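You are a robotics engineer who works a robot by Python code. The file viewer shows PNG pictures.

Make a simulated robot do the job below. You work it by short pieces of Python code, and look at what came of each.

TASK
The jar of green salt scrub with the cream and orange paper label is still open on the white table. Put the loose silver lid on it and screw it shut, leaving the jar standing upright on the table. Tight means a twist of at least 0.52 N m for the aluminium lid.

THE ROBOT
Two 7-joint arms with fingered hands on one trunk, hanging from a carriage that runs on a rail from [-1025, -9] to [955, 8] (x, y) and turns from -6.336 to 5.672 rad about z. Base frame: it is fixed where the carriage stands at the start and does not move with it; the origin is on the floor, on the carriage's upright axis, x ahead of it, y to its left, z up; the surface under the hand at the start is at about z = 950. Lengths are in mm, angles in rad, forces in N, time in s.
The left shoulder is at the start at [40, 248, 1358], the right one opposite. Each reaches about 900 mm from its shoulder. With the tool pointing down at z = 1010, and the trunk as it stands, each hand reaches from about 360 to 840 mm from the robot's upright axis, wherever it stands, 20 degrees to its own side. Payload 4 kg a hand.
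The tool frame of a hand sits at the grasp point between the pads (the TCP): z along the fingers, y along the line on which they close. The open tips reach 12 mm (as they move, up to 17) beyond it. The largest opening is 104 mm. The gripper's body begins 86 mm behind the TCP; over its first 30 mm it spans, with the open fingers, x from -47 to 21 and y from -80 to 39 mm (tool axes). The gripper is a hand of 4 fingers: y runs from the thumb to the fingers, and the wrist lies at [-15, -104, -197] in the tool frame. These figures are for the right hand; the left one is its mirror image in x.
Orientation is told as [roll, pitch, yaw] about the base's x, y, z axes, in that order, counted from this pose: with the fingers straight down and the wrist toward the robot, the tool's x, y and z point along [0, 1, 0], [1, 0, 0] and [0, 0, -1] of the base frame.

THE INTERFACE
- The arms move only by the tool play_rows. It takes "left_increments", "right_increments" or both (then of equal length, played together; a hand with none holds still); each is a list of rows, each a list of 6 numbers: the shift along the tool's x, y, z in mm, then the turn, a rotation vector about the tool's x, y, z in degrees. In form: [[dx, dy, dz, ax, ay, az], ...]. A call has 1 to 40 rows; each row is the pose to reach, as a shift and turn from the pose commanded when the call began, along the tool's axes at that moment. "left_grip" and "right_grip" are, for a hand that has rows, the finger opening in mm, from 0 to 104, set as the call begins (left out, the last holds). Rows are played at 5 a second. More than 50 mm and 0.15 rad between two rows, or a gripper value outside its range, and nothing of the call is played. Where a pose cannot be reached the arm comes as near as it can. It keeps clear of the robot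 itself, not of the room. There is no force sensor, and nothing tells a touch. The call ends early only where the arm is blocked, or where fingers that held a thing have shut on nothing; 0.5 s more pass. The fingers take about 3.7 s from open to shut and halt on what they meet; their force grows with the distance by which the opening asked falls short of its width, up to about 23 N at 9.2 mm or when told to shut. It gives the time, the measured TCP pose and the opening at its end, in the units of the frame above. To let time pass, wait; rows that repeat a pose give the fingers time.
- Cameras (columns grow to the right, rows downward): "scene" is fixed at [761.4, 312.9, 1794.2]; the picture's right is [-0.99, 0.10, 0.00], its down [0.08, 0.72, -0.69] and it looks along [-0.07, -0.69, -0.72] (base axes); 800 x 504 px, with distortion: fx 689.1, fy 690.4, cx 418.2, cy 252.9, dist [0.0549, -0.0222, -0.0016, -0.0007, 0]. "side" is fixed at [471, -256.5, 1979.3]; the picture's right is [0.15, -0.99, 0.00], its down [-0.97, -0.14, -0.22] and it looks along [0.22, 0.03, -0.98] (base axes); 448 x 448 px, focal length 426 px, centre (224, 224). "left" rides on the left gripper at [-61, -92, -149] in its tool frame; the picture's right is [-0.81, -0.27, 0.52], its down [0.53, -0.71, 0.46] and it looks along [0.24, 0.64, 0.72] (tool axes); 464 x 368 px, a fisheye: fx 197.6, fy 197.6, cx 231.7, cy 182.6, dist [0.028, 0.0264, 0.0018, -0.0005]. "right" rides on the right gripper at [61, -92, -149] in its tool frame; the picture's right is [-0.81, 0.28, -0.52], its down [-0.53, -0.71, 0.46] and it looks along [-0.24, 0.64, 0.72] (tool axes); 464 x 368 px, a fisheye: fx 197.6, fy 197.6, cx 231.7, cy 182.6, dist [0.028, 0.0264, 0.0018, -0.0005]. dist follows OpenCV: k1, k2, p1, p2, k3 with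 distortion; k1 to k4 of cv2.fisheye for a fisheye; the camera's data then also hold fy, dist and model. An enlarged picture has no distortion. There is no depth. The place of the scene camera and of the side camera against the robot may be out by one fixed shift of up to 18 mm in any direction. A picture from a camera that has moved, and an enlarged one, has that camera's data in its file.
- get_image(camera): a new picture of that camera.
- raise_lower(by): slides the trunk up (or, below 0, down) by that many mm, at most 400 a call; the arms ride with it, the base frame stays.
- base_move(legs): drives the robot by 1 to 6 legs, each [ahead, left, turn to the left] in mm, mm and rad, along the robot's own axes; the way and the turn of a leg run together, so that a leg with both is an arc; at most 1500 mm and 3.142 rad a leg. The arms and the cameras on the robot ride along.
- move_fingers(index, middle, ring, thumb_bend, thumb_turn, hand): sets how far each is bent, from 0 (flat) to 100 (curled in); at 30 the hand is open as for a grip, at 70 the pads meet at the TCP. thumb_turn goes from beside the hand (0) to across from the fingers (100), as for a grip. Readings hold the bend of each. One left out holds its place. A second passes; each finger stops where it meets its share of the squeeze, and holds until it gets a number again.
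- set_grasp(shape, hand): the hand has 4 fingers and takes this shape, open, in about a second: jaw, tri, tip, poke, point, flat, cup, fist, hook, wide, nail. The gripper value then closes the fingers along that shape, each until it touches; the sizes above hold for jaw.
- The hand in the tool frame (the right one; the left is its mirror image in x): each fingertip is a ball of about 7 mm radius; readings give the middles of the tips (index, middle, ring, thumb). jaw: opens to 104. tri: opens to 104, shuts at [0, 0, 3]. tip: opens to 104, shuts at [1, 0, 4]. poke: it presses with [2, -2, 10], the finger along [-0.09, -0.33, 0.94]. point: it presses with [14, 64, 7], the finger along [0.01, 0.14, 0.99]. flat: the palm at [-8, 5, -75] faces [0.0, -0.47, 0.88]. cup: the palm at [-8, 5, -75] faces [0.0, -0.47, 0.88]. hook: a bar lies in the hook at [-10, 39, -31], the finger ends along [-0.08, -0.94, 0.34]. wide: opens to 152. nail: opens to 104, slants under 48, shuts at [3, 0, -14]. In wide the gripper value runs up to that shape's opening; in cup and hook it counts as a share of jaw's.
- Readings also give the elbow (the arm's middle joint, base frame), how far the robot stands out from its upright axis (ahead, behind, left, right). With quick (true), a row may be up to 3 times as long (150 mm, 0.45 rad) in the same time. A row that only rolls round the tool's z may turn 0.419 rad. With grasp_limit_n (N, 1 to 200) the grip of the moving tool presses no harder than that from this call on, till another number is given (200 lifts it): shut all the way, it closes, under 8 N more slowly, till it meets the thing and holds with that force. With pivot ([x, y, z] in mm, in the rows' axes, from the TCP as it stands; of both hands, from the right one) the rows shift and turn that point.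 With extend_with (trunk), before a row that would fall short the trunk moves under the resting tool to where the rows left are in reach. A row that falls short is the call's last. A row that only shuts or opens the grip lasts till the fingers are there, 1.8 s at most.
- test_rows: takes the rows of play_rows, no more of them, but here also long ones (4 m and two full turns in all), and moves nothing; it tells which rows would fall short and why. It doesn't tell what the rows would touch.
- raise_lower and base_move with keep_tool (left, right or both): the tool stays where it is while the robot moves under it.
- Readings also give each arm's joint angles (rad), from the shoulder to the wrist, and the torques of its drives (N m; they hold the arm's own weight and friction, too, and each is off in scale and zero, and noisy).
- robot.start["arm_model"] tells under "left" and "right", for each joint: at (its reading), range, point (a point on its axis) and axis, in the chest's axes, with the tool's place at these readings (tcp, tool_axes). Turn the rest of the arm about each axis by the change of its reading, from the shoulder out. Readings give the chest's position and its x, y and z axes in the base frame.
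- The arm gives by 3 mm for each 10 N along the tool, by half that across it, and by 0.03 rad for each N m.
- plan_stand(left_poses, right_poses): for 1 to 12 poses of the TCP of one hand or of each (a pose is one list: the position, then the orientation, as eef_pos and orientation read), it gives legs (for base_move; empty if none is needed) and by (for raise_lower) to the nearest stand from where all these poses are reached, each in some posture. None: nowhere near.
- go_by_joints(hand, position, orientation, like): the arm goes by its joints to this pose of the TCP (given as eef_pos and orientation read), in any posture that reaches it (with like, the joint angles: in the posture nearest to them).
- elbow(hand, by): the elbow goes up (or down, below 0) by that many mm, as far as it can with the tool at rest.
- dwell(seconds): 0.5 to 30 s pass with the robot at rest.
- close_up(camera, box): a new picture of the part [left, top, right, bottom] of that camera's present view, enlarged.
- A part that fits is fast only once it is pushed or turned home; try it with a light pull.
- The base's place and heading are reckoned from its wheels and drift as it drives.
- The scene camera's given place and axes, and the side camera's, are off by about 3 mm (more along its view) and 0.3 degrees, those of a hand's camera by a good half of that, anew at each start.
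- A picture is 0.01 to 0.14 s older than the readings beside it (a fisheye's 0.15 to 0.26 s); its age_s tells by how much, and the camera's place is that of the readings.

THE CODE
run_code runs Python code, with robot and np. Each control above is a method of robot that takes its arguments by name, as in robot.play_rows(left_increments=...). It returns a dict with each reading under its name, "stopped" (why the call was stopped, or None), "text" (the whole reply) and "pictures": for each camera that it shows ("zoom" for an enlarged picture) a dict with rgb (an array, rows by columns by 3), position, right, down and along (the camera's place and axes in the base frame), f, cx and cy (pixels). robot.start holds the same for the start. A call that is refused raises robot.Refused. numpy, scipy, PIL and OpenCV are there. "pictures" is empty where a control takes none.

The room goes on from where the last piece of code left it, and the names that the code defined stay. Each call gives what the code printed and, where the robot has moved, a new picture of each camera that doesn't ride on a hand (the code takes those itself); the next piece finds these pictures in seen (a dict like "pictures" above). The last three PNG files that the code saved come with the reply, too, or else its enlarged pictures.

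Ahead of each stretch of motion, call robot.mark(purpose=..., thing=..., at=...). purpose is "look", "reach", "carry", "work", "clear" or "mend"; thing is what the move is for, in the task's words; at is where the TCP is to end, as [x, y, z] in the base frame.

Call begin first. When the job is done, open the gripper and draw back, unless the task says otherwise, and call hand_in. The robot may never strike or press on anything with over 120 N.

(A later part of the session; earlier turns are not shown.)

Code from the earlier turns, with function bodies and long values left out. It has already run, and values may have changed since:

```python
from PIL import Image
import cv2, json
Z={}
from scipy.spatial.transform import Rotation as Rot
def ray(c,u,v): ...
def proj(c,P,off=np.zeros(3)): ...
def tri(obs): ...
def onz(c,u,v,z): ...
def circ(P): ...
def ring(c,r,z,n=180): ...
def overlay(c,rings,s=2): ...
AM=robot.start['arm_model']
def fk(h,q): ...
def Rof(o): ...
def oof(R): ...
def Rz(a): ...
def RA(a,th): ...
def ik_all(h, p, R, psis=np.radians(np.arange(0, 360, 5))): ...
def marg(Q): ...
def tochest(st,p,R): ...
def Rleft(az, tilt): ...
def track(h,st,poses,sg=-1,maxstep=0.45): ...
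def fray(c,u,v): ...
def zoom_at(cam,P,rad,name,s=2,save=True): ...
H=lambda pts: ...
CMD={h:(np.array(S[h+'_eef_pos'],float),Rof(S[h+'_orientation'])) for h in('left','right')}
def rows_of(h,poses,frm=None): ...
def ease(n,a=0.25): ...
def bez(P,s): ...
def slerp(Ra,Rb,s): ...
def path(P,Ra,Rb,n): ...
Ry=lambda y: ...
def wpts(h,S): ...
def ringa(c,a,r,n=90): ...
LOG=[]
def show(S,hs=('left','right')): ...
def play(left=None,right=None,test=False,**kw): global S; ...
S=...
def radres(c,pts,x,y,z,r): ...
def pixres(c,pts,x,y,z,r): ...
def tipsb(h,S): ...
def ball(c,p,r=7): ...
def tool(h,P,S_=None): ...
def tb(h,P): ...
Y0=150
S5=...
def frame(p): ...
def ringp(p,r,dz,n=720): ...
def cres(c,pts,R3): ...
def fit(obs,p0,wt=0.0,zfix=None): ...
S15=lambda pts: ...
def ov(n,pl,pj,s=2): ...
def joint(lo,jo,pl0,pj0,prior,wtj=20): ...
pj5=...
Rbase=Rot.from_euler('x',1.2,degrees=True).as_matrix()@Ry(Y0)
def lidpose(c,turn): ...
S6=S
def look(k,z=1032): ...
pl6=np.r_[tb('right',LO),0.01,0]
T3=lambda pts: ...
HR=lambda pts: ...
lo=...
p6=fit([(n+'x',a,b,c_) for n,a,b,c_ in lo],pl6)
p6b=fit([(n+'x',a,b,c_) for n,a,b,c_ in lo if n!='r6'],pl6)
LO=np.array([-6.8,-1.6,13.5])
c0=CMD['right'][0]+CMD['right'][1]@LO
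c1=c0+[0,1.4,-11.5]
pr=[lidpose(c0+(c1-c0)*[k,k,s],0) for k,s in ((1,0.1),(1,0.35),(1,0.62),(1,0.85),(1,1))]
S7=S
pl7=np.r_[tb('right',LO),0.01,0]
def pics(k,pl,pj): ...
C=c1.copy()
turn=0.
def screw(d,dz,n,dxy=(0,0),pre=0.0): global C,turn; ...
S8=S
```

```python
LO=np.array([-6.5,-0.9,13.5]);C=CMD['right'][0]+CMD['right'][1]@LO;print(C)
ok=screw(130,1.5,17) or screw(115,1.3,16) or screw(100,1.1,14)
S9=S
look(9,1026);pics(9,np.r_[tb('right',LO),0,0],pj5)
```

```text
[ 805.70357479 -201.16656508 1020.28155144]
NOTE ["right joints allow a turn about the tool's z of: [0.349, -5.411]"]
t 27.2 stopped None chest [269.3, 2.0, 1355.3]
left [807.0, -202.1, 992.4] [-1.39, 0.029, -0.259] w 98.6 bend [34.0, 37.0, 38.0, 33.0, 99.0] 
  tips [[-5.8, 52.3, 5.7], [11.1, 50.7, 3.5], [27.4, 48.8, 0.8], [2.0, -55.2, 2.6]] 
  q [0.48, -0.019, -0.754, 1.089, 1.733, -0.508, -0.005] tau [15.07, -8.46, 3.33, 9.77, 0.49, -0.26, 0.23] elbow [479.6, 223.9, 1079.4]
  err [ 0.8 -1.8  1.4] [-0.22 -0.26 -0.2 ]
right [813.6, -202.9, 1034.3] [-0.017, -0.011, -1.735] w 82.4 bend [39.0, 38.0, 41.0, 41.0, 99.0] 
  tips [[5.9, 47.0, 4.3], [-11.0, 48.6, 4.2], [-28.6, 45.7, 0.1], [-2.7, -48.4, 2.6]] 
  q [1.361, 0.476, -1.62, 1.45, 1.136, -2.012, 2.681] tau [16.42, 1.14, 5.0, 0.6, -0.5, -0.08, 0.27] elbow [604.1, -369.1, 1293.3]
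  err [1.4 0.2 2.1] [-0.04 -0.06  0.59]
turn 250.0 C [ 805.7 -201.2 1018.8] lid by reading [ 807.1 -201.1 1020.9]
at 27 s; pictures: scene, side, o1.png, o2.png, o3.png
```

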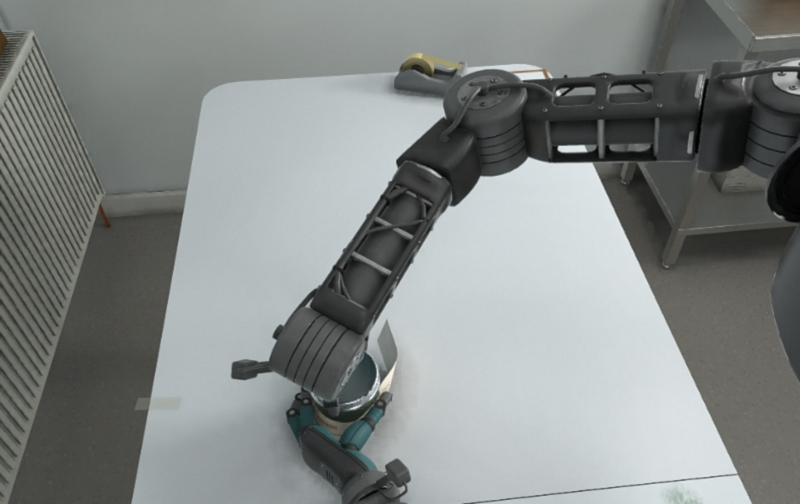

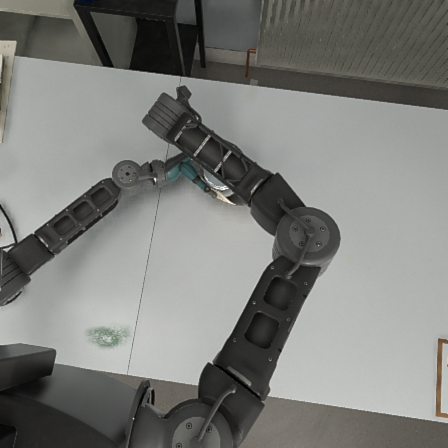

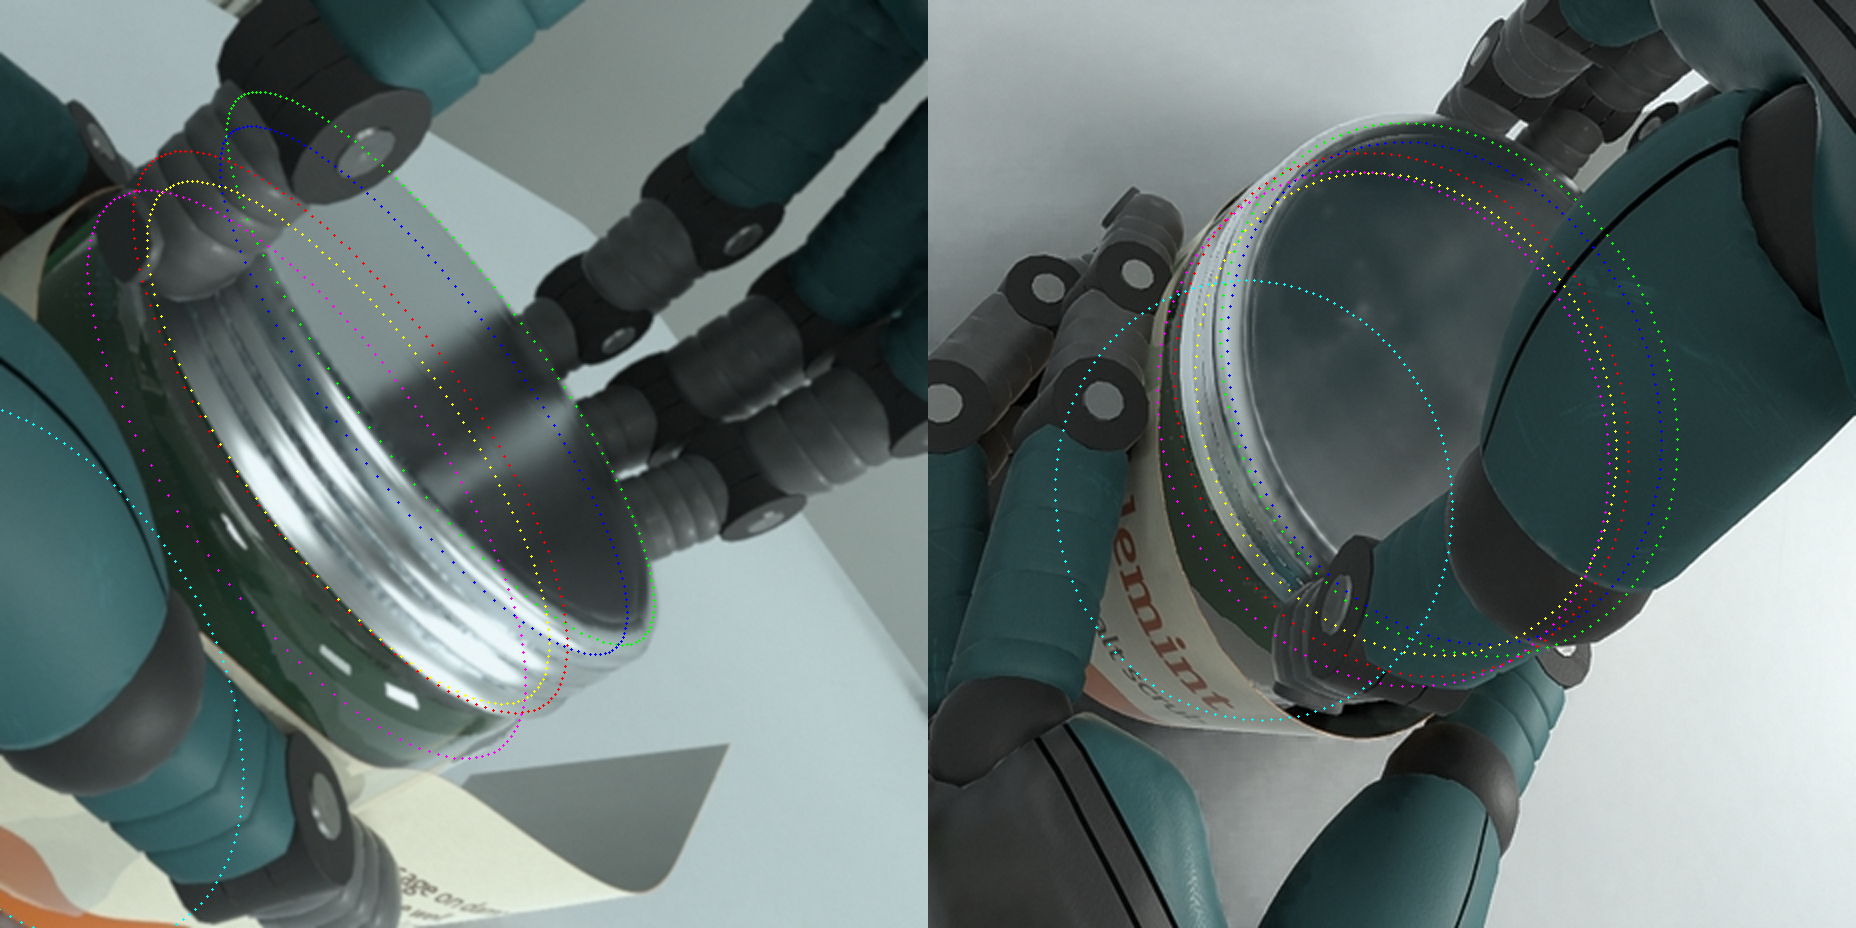

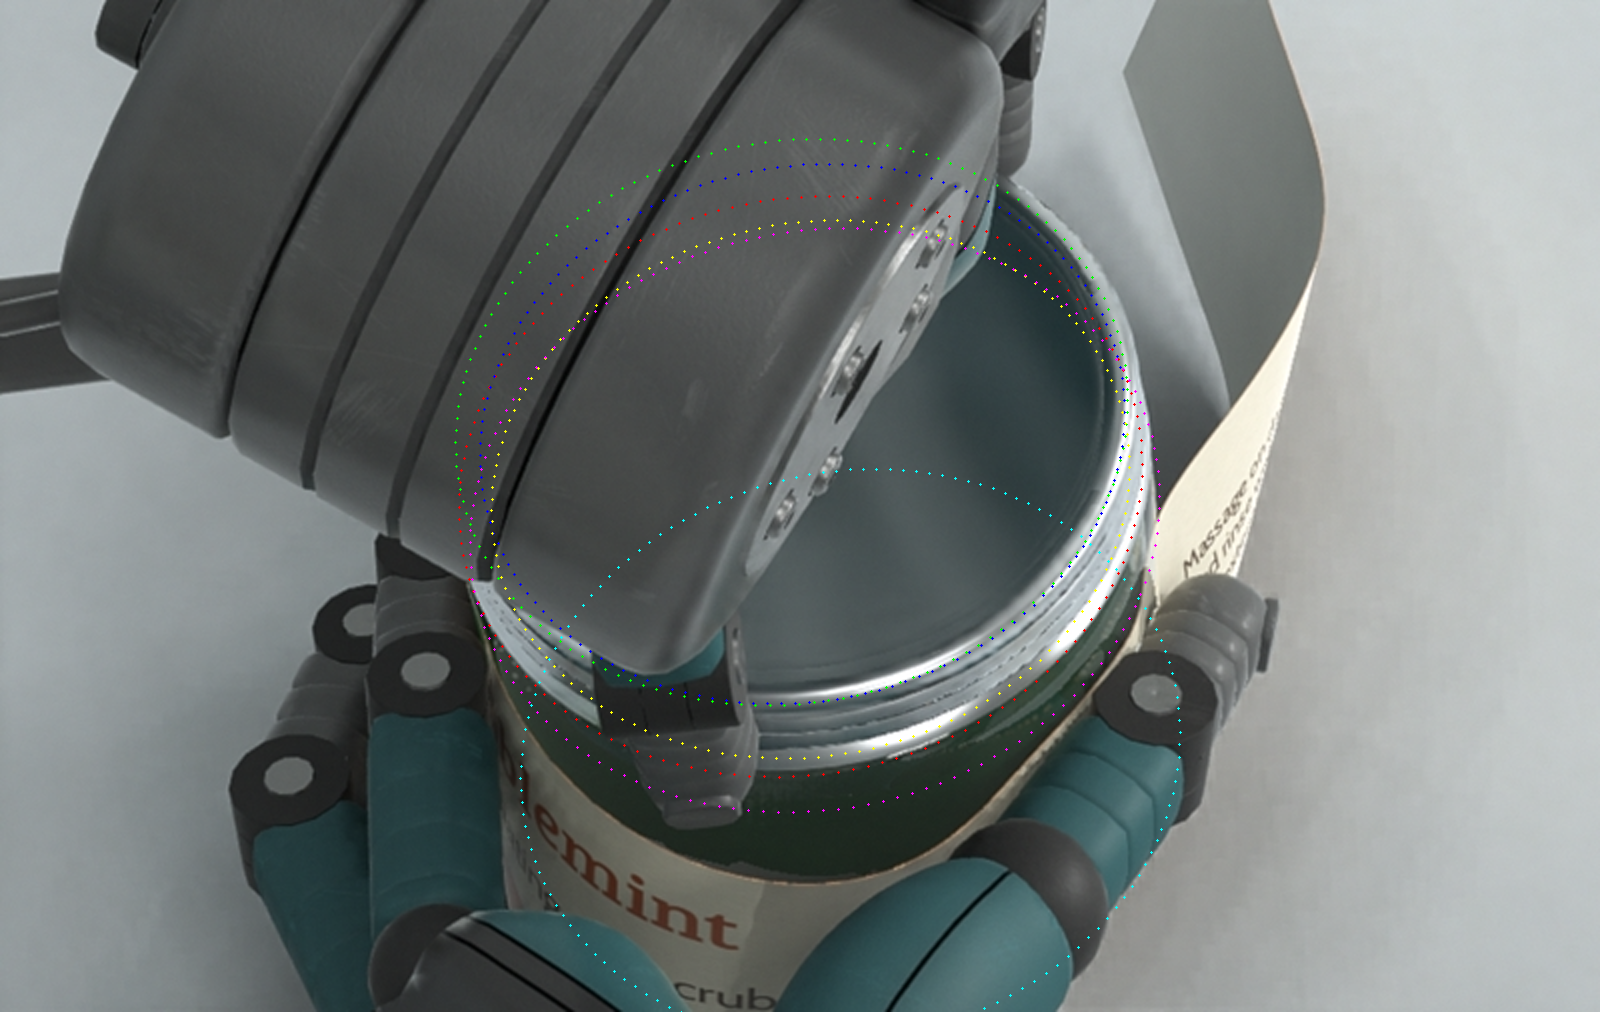

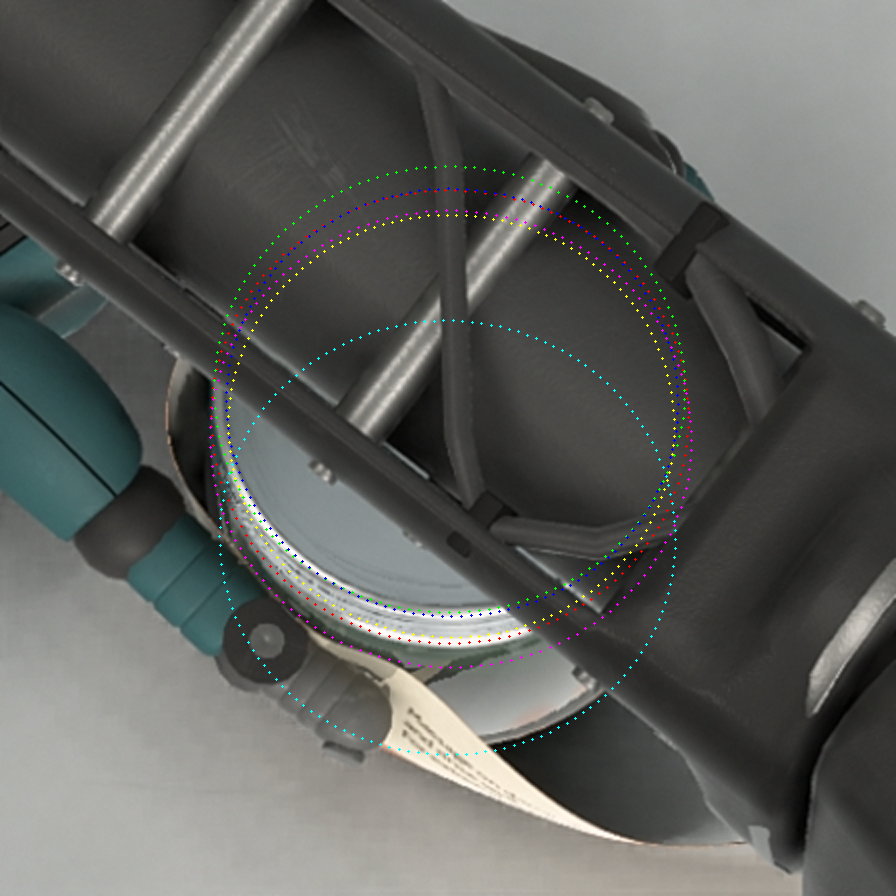

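```python
cA=CMD['right'][0]+CMD['right'][1]@LO;LOa=LO.copy();RbA=Rbase.copy()
LO=np.array([-6.0,0.0,13.5]);Rbase=Ry(Y0);cB=np.array([805.9,-201.8,1021.3]);turnB=30.
n=30;pr=[(CMD['right'][0].copy(),CMD['right'][1])]
for i,s in enumerate(ease(n,0.08)):
    R=Rz(-np.radians(turn+(turnB-turn)*s))@slerp(RbA,Rbase,s)
    u=(i+1)/n;lift=7*min(1,u/0.12,(1-u)/0.12)
    c=cA+(cB-cA)*min(1,u/0.12)+[0,0,lift]
    pr.append((c-R@(LOa+(LO-LOa)*s),R))
t=play(right=pr,test=True);print(t)
if 'short' not in t:
    robot.mark(purpose='reach',thing='the silver lid, for the next turn',at=list(map(float,pr[-1][0])))
    play(right=pr,right_grip=104);show(S);S10=S;C=cB.copy();turn=turnB
    look(10,1026);pics(10,np.r_[tb('right',LO),0,0],pj5);print(tb('right',LO))
```

```text
right hand would fall short: row 25, 26, 27, 28, 29, 30, 31 (row 25: joint 3, 7 at its end (1 is at the shoulder); short by 2.0 mm and 2.496 rad; another posture of the arm reaches the last pose; with extend_with the robot looks for a place from which the rows are in reach)
right fingertips at the last pose, as now bent (base frame): [[773.0, -167.0, 1030.0], [787.0, -157.0, 1030.0], [803.0, -151.0, 1034.0], [828.0, -246.0, 1031.0]]
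at 27 s; pictures: scene, side
```

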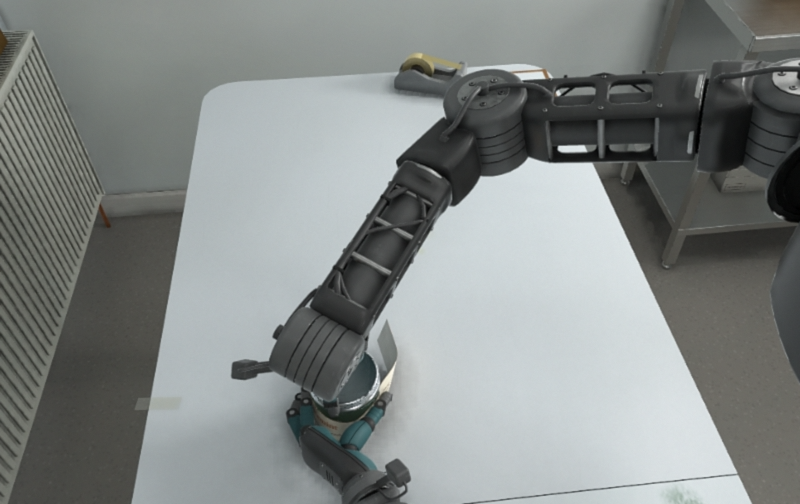

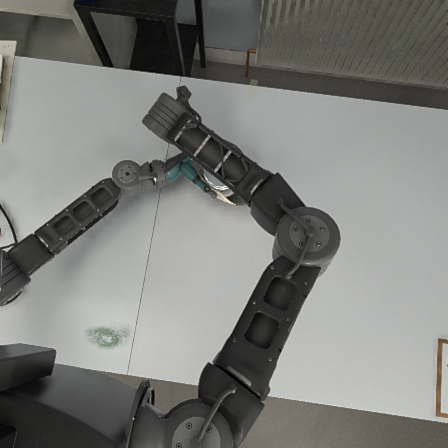

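```python
def rows_of(h,poses,frm=None):
    p0,Rr=frm or CMD[h];out=[];prev=np.zeros(3)
    for p,R in poses:
        v=Rot.from_matrix(Rr.T@R).as_rotvec();m=np.linalg.norm(v)
        if m>1e-6:
            w=v-2*np.pi*v/m
            if np.linalg.norm(w-prev)<np.linalg.norm(v-prev): v=w
        prev=v;out.append(list(map(float,np.r_[Rr.T@(np.array(p)-p0),np.degrees(v)])))
    return out
t=play(right=pr,test=True);print(t)
if 'short' not in t:
    robot.mark(purpose='reach',thing='the silver lid, for the next turn',at=list(map(float,pr[-1][0])))
    play(right=pr,right_grip=104);show(S);S10=S;C=cB.copy();turn=turnB
    look(10,1026);pics(10,np.r_[tb('right',LO),0,0],pj5);print(tb('right',LO))
```

```text
every row is in reach
right fingertips at the last pose, as now bent (base frame): [[773.0, -167.0, 1030.0], [787.0, -157.0, 1030.0], [803.0, -151.0, 1034.0], [828.0, -246.0, 1031.0]]
NOTE ["right joints allow a turn about the tool's z of: [1.222, -1.571]"]
t 34.8 stopped None chest [269.1, 2.3, 1358.2]
left [806.0, -200.9, 990.5] [-1.391, 0.028, -0.252] w 98.6 bend [34.0, 37.0, 38.0, 33.0, 98.0] 
  tips [[-5.8, 52.3, 5.7], [10.7, 49.7, 3.5], [26.8, 48.2, 0.4], [0.4, -55.1, 3.0]] 
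  q [0.478, -0.019, -0.757, 1.093, 1.726, -0.499, 0.0] tau [14.1, -6.66, 3.27, 8.1, 0.28, 0.04, 0.09] elbow [479.9, 225.5, 1081.2]
  err [-0.2 -0.6 -0.5] [-0.29 -0.3   0.2 ]
right [801.6, -204.5, 1034.9] [-0.002, 0.001, 2.09] w 103.9 bend [30.0, 30.0, 30.0, 30.0, 97.0] 
  tips [[6.2, 59.4, 3.0], [-10.8, 58.6, 3.7], [-28.3, 60.3, 0.1], [-0.2, -60.2, 1.8]] 
  q [1.456, 0.75, -1.74, 1.311, 2.218, -1.332, -1.693] tau [18.87, 1.76, 6.65, 1.16, 0.47, -0.16, -0.01] elbow [563.2, -446.6, 1321.6]
  err [0.9 0.3 0.1] [ 0.01 -0.13 -0.25]
[ 806.83941144 -201.52118584 1021.41203374]
at 35 s; pictures: scene, side, o1.png, o2.png, o3.png
```

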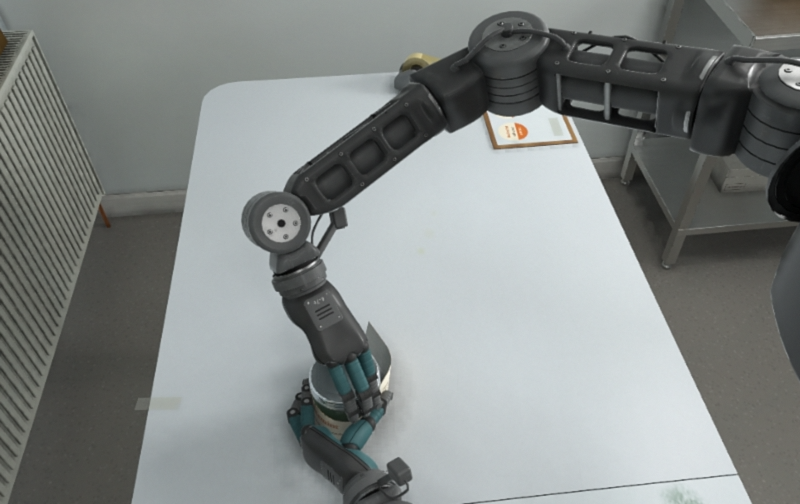

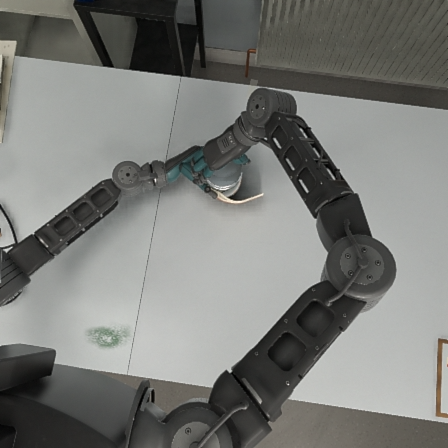

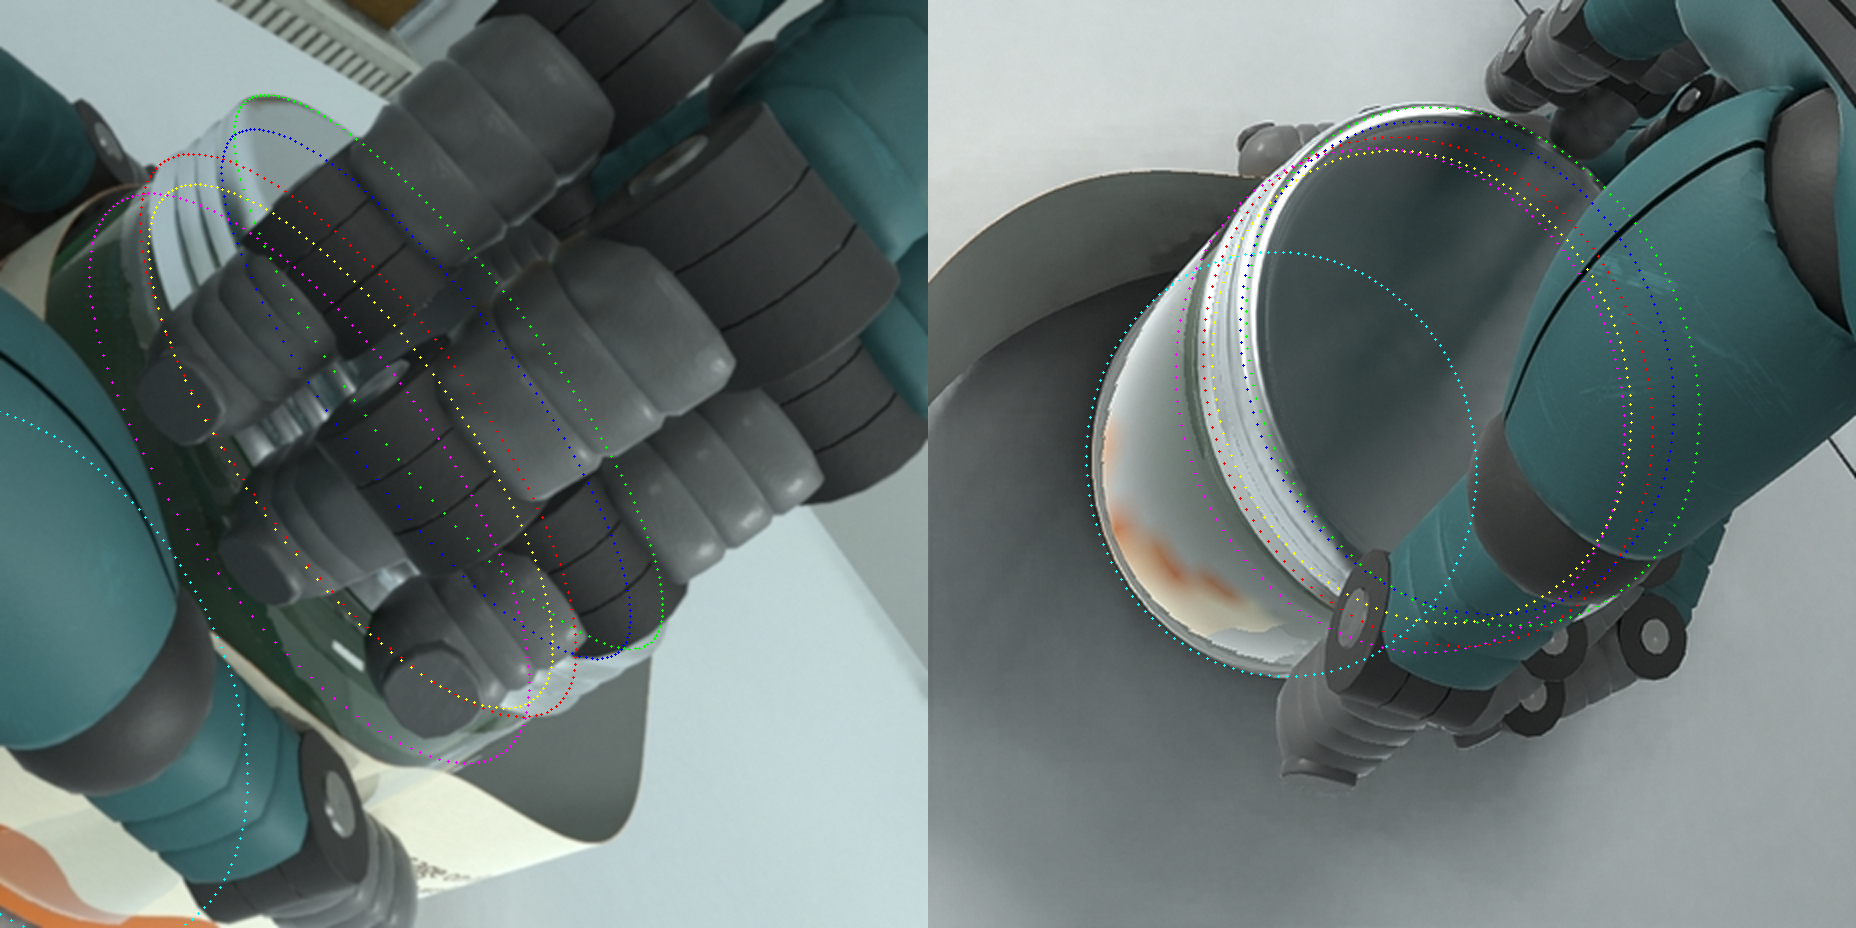

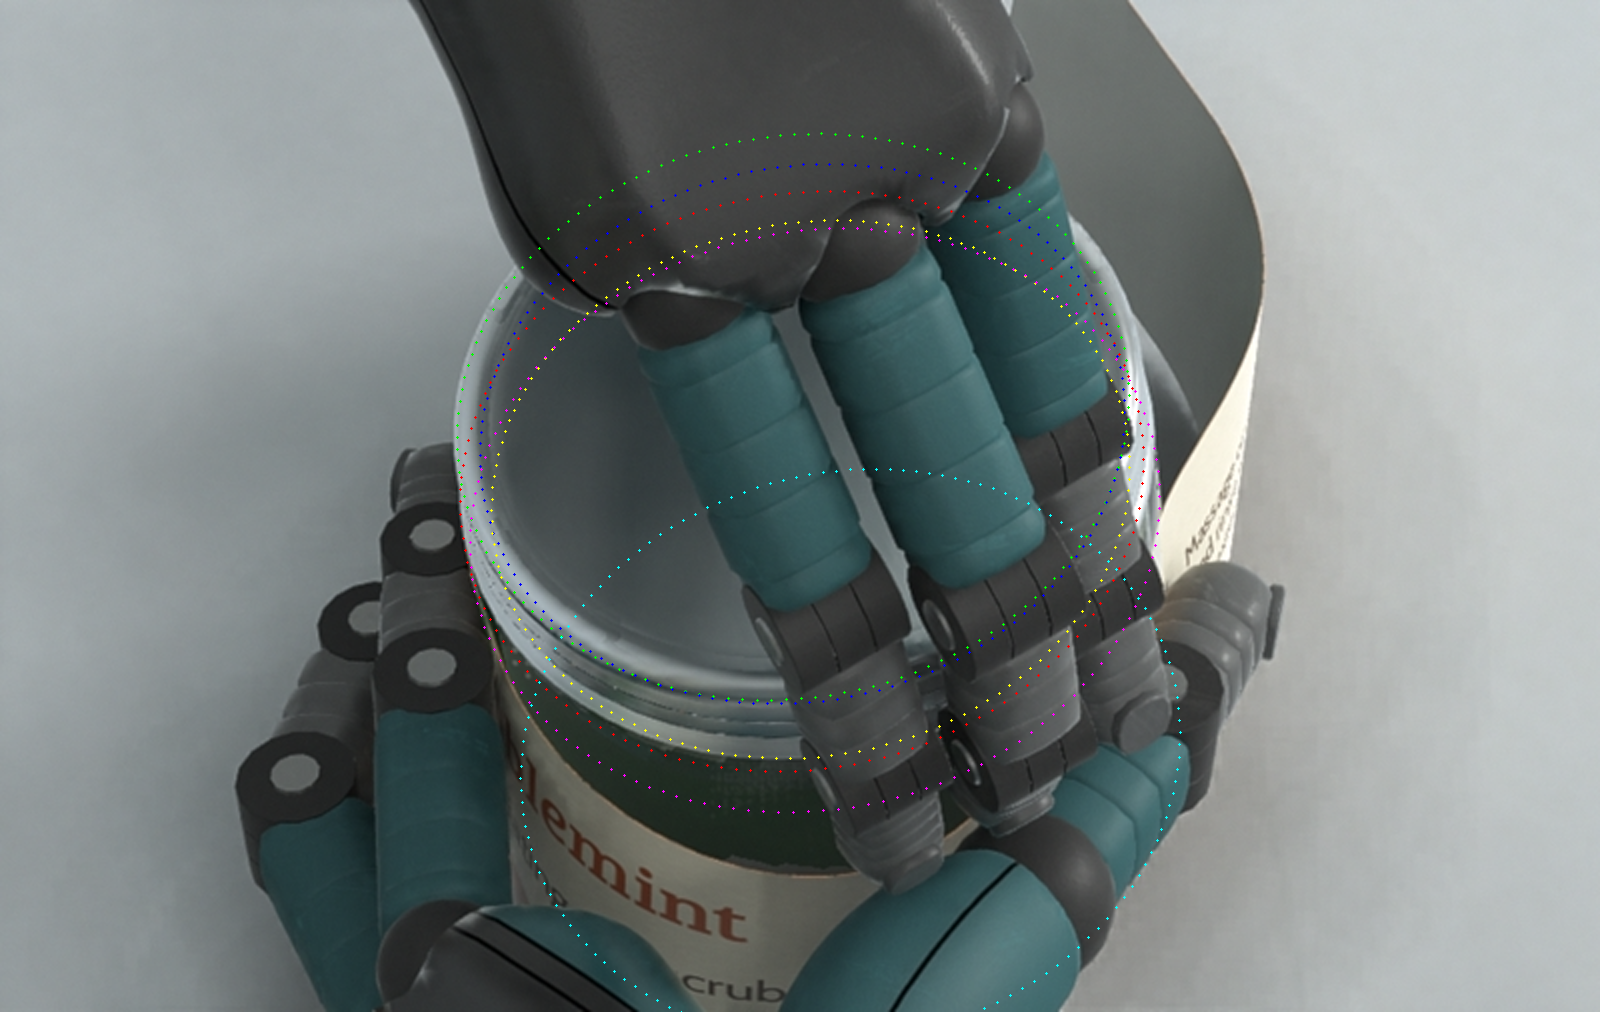

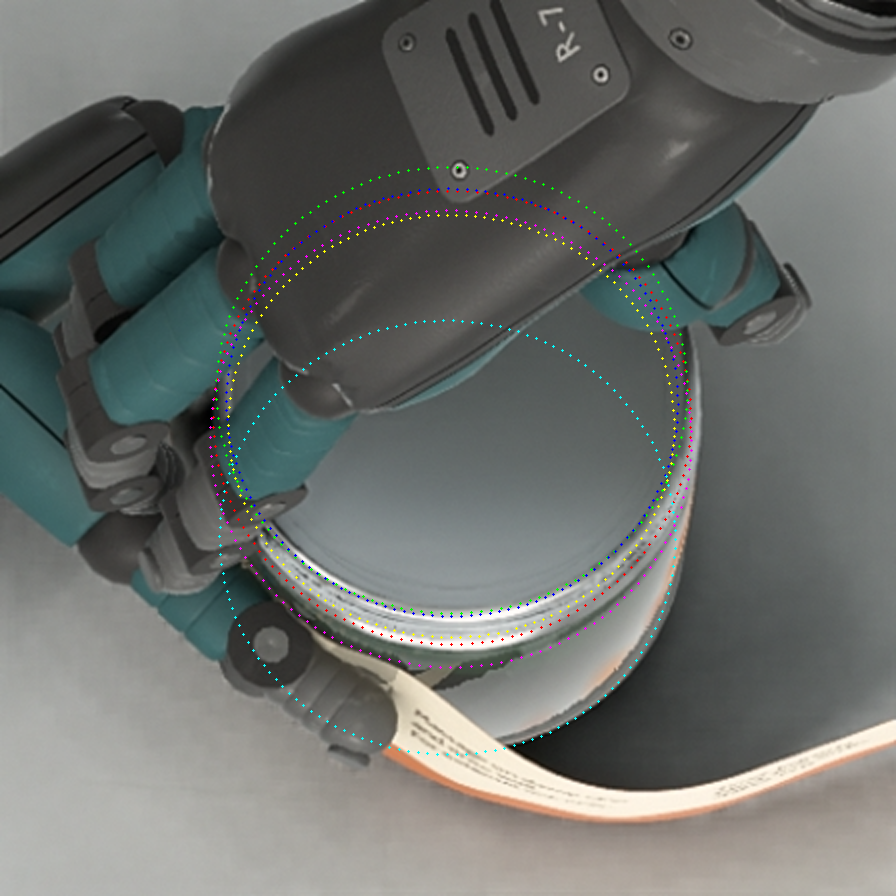

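```python
robot.mark(purpose='reach',thing='the silver lid, for the next turn',at=list(map(float,CMD['right'][0])))
play(right=[(CMD['right'][0].copy(),CMD['right'][1])],right_grip=0);show(S);S11=S
def taus(n=12):
    T={'left':[],'right':[]}
    for i in range(n):
        r=robot.get_image(camera='side')
        for h in T:
            if h+'_joint torques' in r: T[h].append(r[h+'_joint torques'])
    return {h:(np.mean(T[h],0),np.std(T[h],0)) if T[h] else None for h in T}
T11=taus();print(T11)
look(11,1026)
screw(30,0.35,5,dxy=(0,-0.6),pre=1.2);S12=S;T12=taus();print(T12)
look(12,1026);pics(12,np.r_[tb('right',LO),0,0],None)
```

```text
NOTE ["right joints allow a turn about the tool's z of: [1.222, -1.571]"]
t 36.2 stopped None chest [269.1, 2.3, 1358.2]
left [806.0, -200.8, 990.5] [-1.391, 0.028, -0.252] w 98.6 bend [34.0, 37.0, 38.0, 33.0, 98.0] 
  tips [[-5.8, 52.3, 5.7], [10.7, 49.7, 3.5], [26.8, 48.2, 0.4], [0.4, -55.1, 3.0]] 
  q [0.478, -0.017, -0.757, 1.093, 1.728, -0.499, 0.0] tau [14.29, -6.89, 3.38, 8.06, 0.15, 0.13, 0.15] elbow [479.9, 225.5, 1081.2]
  err [-0.2 -0.5 -0.5] [-0.29 -0.3   0.2 ]
right [801.9, -204.6, 1034.3] [-0.002, 0.002, 2.088] w 80.8 bend [38.0, 38.0, 41.0, 41.0, 98.0] 
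  tips [[6.6, 48.4, 3.7], [-11.2, 48.6, 4.0], [-28.3, 44.6, 0.3], [1.6, -47.8, 2.7]] 
  q [1.456, 0.75, -1.742, 1.312, 2.217, -1.33, -1.691] tau [19.07, 0.72, 7.07, 1.0, 0.73, -0.13, 0.0] elbow [563.2, -446.6, 1321.6]
  err [ 1.2  0.2 -0.5] [-0.04 -0.16 -0.37]
{'left': None, 'right': None}
NOTE ["right joints allow a turn about the tool's z of: [0.698, -2.094]"]
t 37.7 stopped None chest [269.1, 2.3, 1358.1]
left [806.3, -200.3, 991.4] [-1.394, 0.034, -0.276] w 98.9 bend [34.0, 36.0, 38.0, 33.0, 99.0] 
  tips [[-5.8, 52.3, 5.7], [11.6, 51.2, 4.3], [26.8, 48.2, 0.4], [2.0, -54.5, 3.3]] 
  q [0.489, -0.023, -0.749, 1.073, 1.747, -0.534, -0.019] tau [13.78, -8.76, 2.53, 8.75, 0.53, -0.32, 0.09] elbow [480.7, 220.2, 1082.4]
  err [0.1 0.  0.4] [-0.37  0.08 -1.17]
right [798.3, -202.0, 1033.4] [-0.001, 0.001, 1.596] w 80.9 bend [39.0, 37.0, 40.0, 42.0, 99.0] 
  tips [[9.2, 46.4, 4.2], [-9.2, 50.9, 3.4], [-26.9, 45.9, -0.3], [-2.3, -48.2, 2.6]] 
  q [1.48, 0.913, -1.784, 1.548, 2.152, -0.974, -1.23] tau [17.18, 1.38, 8.31, -1.18, 0.29, 1.51, 0.44] elbow [527.6, -484.3, 1330.8]
  err [-1.6  0.4  0.2] [-0.06 -0.06  1.44]
turn 60.0 C [ 805.9 -202.4 1019.8] lid by reading [ 804.3 -201.9 1019.9]
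{'left': None, 'right': None}
at 38 s; pictures: scene, side, o1.png, o2.png, o3.png
```

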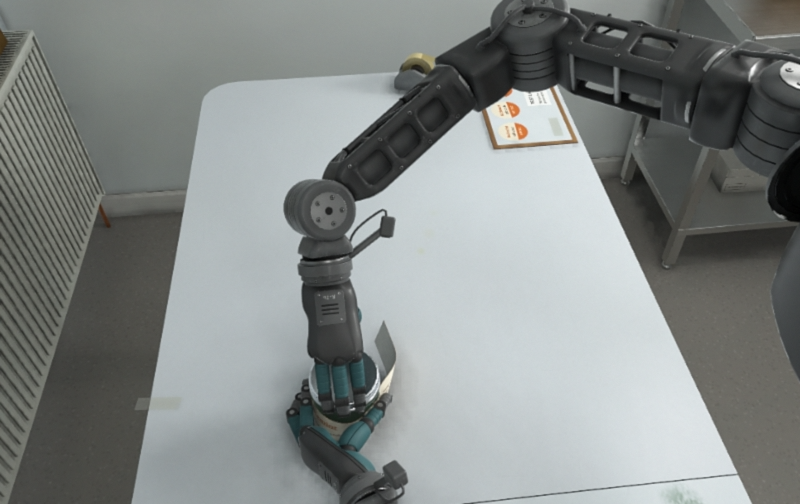

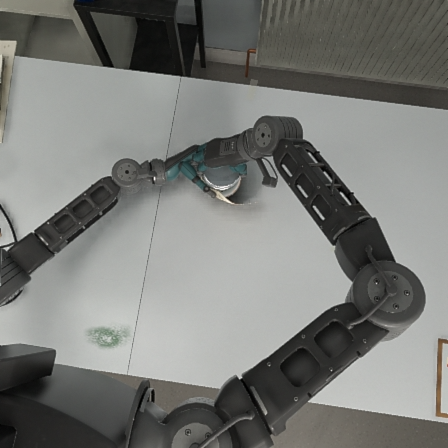

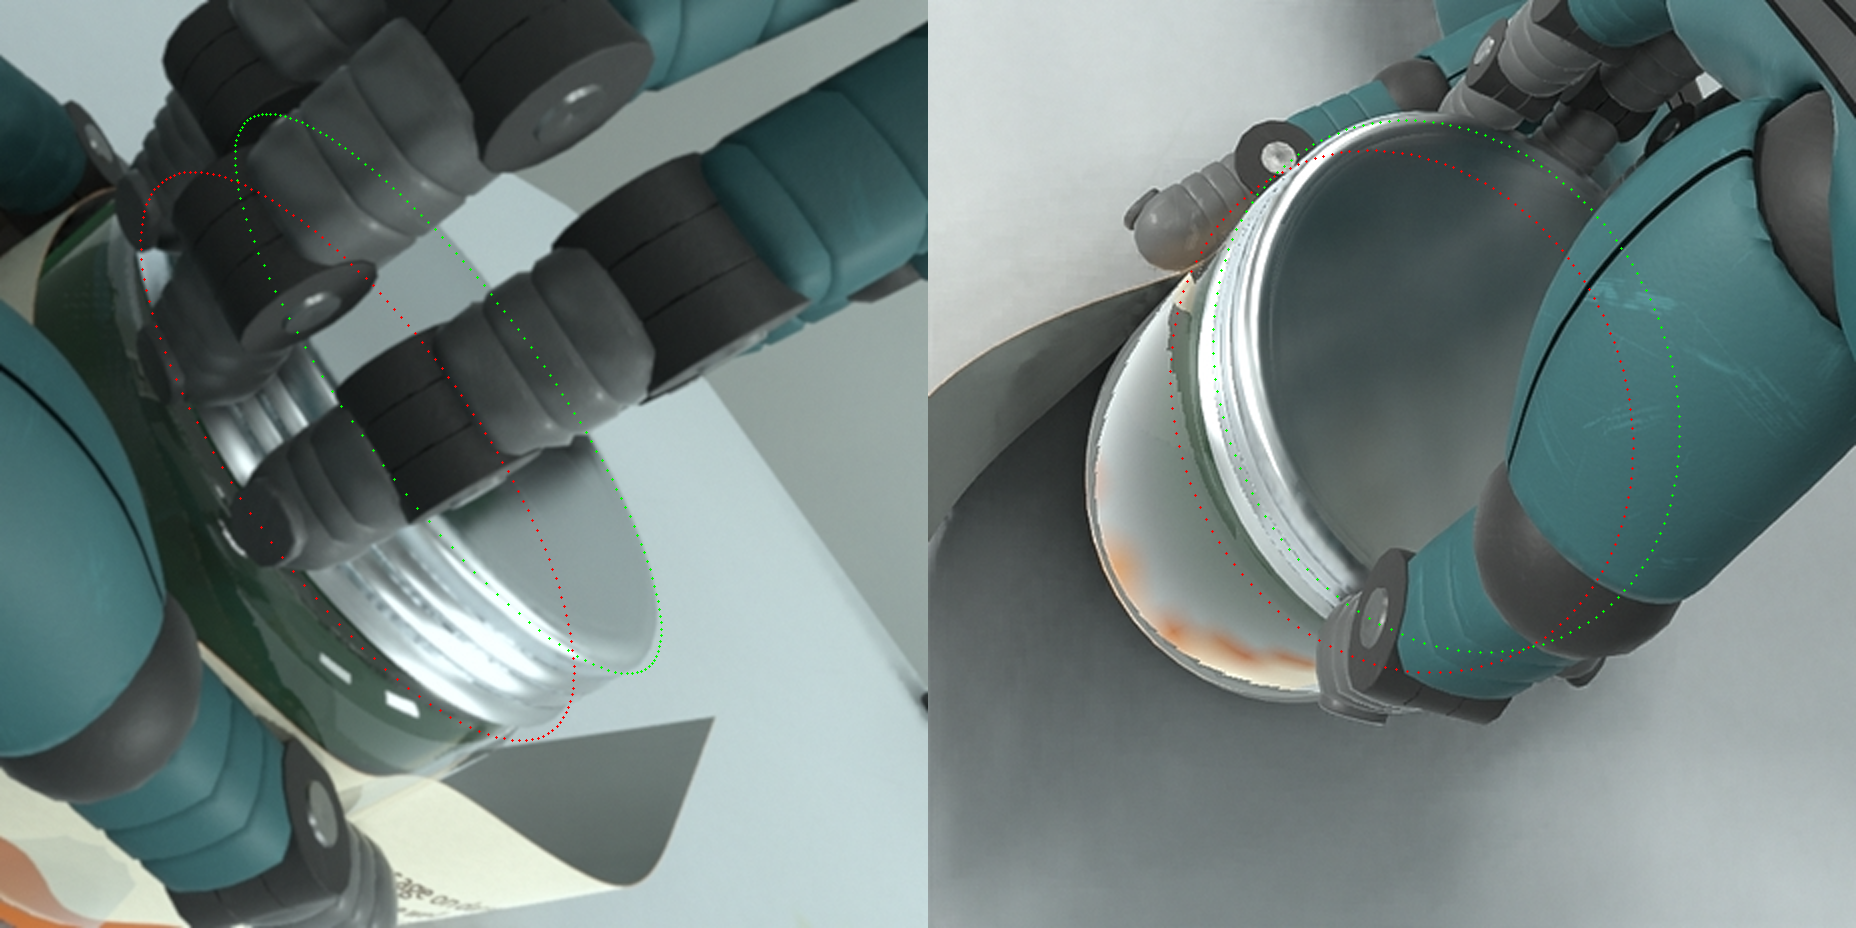

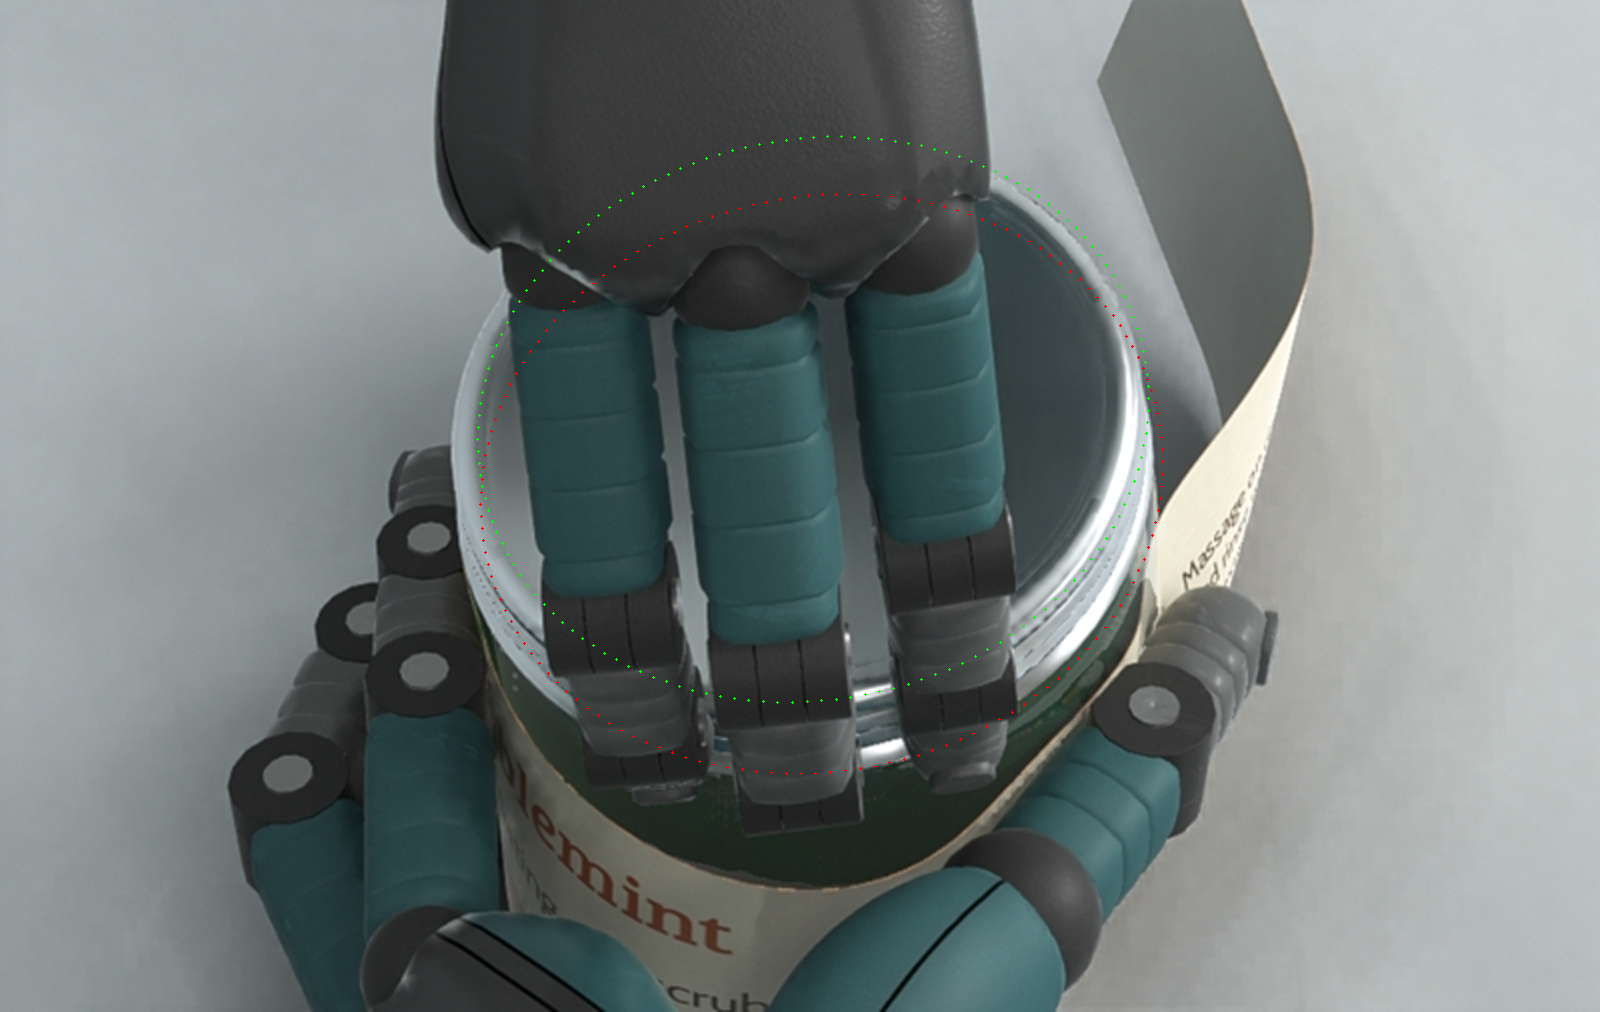

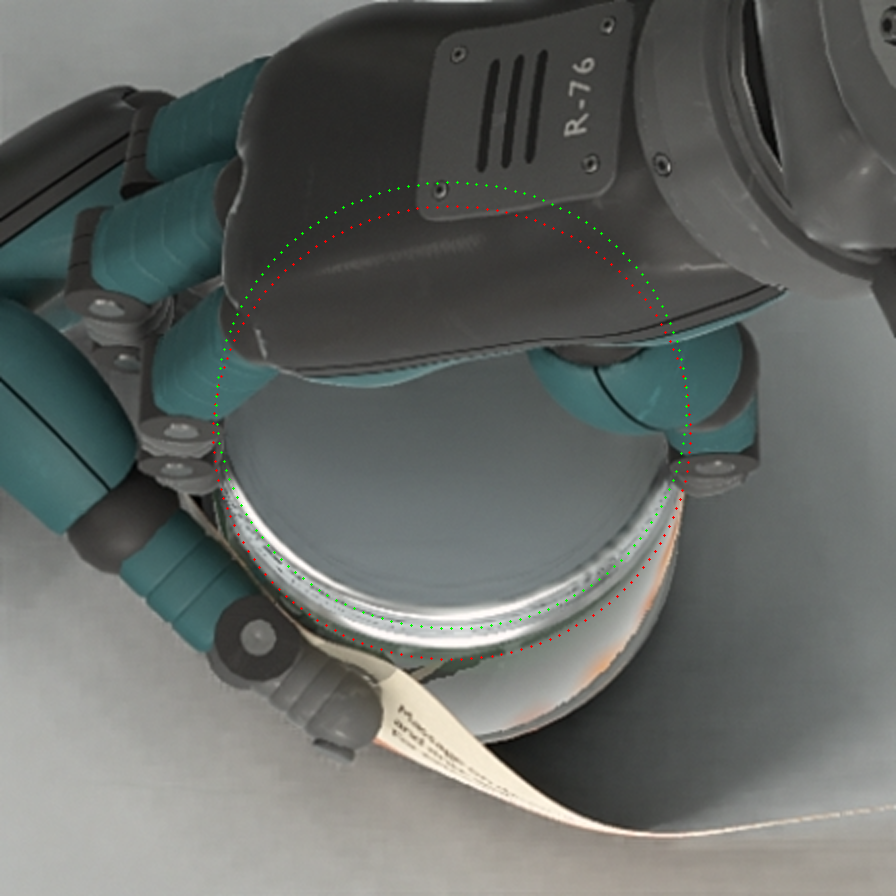

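```python
def jac(h,S_,P):
    p,R,pts,axs=wpts(h,S_);return np.array([np.r_[np.cross(a,(P-o)/1000),a] for o,a in zip(pts,axs)])  # 7x6
def greg(h,S_):
    # gravity regressor: mass and first moments of each link
    q=S_[h+'_joint angles'];m=AM[h];_,_,pts,axs=fk(h,q);R=np.eye(3);cols=[]
    for i in range(7):
        a=np.array(m['axis'][i]);R=R@RA(a/np.linalg.norm(a),q[i]-m['at'][i])
        if i in (2,4,6):
            nxt={2:pts[3],4:pts[5],6:fk(h,q)[0]}[i];prv={2:pts[1],4:pts[3],6:pts[5]}[i]
            for P in (prv,nxt)+((pts[6],) if i==6 else ()):
                cols.append([axs[j]@np.cross((P-pts[j])/1000,[0,0,9.81]) if j<=i else 0 for j in range(7)])
    return np.c_[np.array(cols).T,np.eye(7)]
sig=np.array([.35,.35,.3,.3,.1,.1,.05])
free=[robot.start,LOG[0],LOG[1],S5,S6,S10]
A=np.vstack([greg('right',s)/sig[:,None] for s in free]);b=np.concatenate([np.array(s['right_joint torques'])/sig for s in free])
A2=np.vstack([A,np.c_[np.zeros((7,A.shape[1]-7)),np.diag(1/sig)],0.05*np.eye(A.shape[1])]);th=np.linalg.lstsq(A2,np.r_[b,np.zeros(7+A.shape[1])],rcond=None)[0];print('grav rms',(A@th-b).std())
P=np.array([806.5,-202,1029.])
def wrench(h,S_,d):
    Jm=jac(h,S_,P)/sig[:,None];w=np.linalg.lstsq(Jm,d/sig,rcond=None)[0];return w.round(2),np.sqrt(np.diag(np.linalg.inv(Jm.T@Jm))).round(2)
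lb=np.mean([s['left_joint torques'] for s in (S5,S6,S10)],0)
def report(n,s):
    print(n,'R',*wrench('right',s,np.array(s['right_joint torques'])-greg('right',s)@th));print('    L',*wrench('left',s,np.array(s['left_joint torques'])-lb))
for n,s in dict(S7=S7,S8=S8,S9=S9,S11=S11,S12=S12).items(): report(n,s)
def crop(n): return cv2.resize(Z[n]['rgb'][250:506,150:650],None,fx=3,fy=3,interpolation=cv2.INTER_CUBIC)
Image.fromarray(np.vstack([crop('s9'),crop('s12')])).save('o1.png')
```

```text
grav rms 0.7466908582763672
S7 R [-1.7   1.63 -2.61 -0.09 -0.48 -0.09] [2.27 0.59 0.63 0.14 0.51 0.16]
    L [-0.08 -0.47  0.05 -0.28 -0.01 -0.01] [1.9  1.19 1.33 0.42 0.17 0.39]
S8 R [ 6.23  3.3  -4.38 -0.38  0.21 -0.17] [1.39 0.9  0.69 0.22 0.31 0.14]
    L [-6.87  0.75  5.14  1.16  0.48  0.77] [1.91 1.19 1.32 0.42 0.16 0.39]
S9 R [ 3.83  0.64 -6.66 -0.35  0.34 -0.47] [1.57 0.97 0.67 0.25 0.32 0.17]
    L [-4.21  1.03  5.2   0.94  0.43  0.51] [1.9  1.19 1.32 0.42 0.16 0.39]
S11 R [ 1.74  0.61  0.65 -0.01  0.39  0.13] [1.92 0.57 0.69 0.16 0.43 0.2 ]
    L [-1.7   0.61  1.59  0.72  0.29  0.4 ] [1.89 1.19 1.32 0.42 0.17 0.39]
S12 R [ 7.89  0.97 -2.15  0.1   0.74 -0.42] [1.65 0.62 0.7  0.19 0.35 0.2 ]
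    L [-2.26 -1.62  0.22 -0.4  -0.07  0.11] [1.94 1.2  1.32 0.41 0.15 0.4 ]
at 38 s; pictures: o1.png
```

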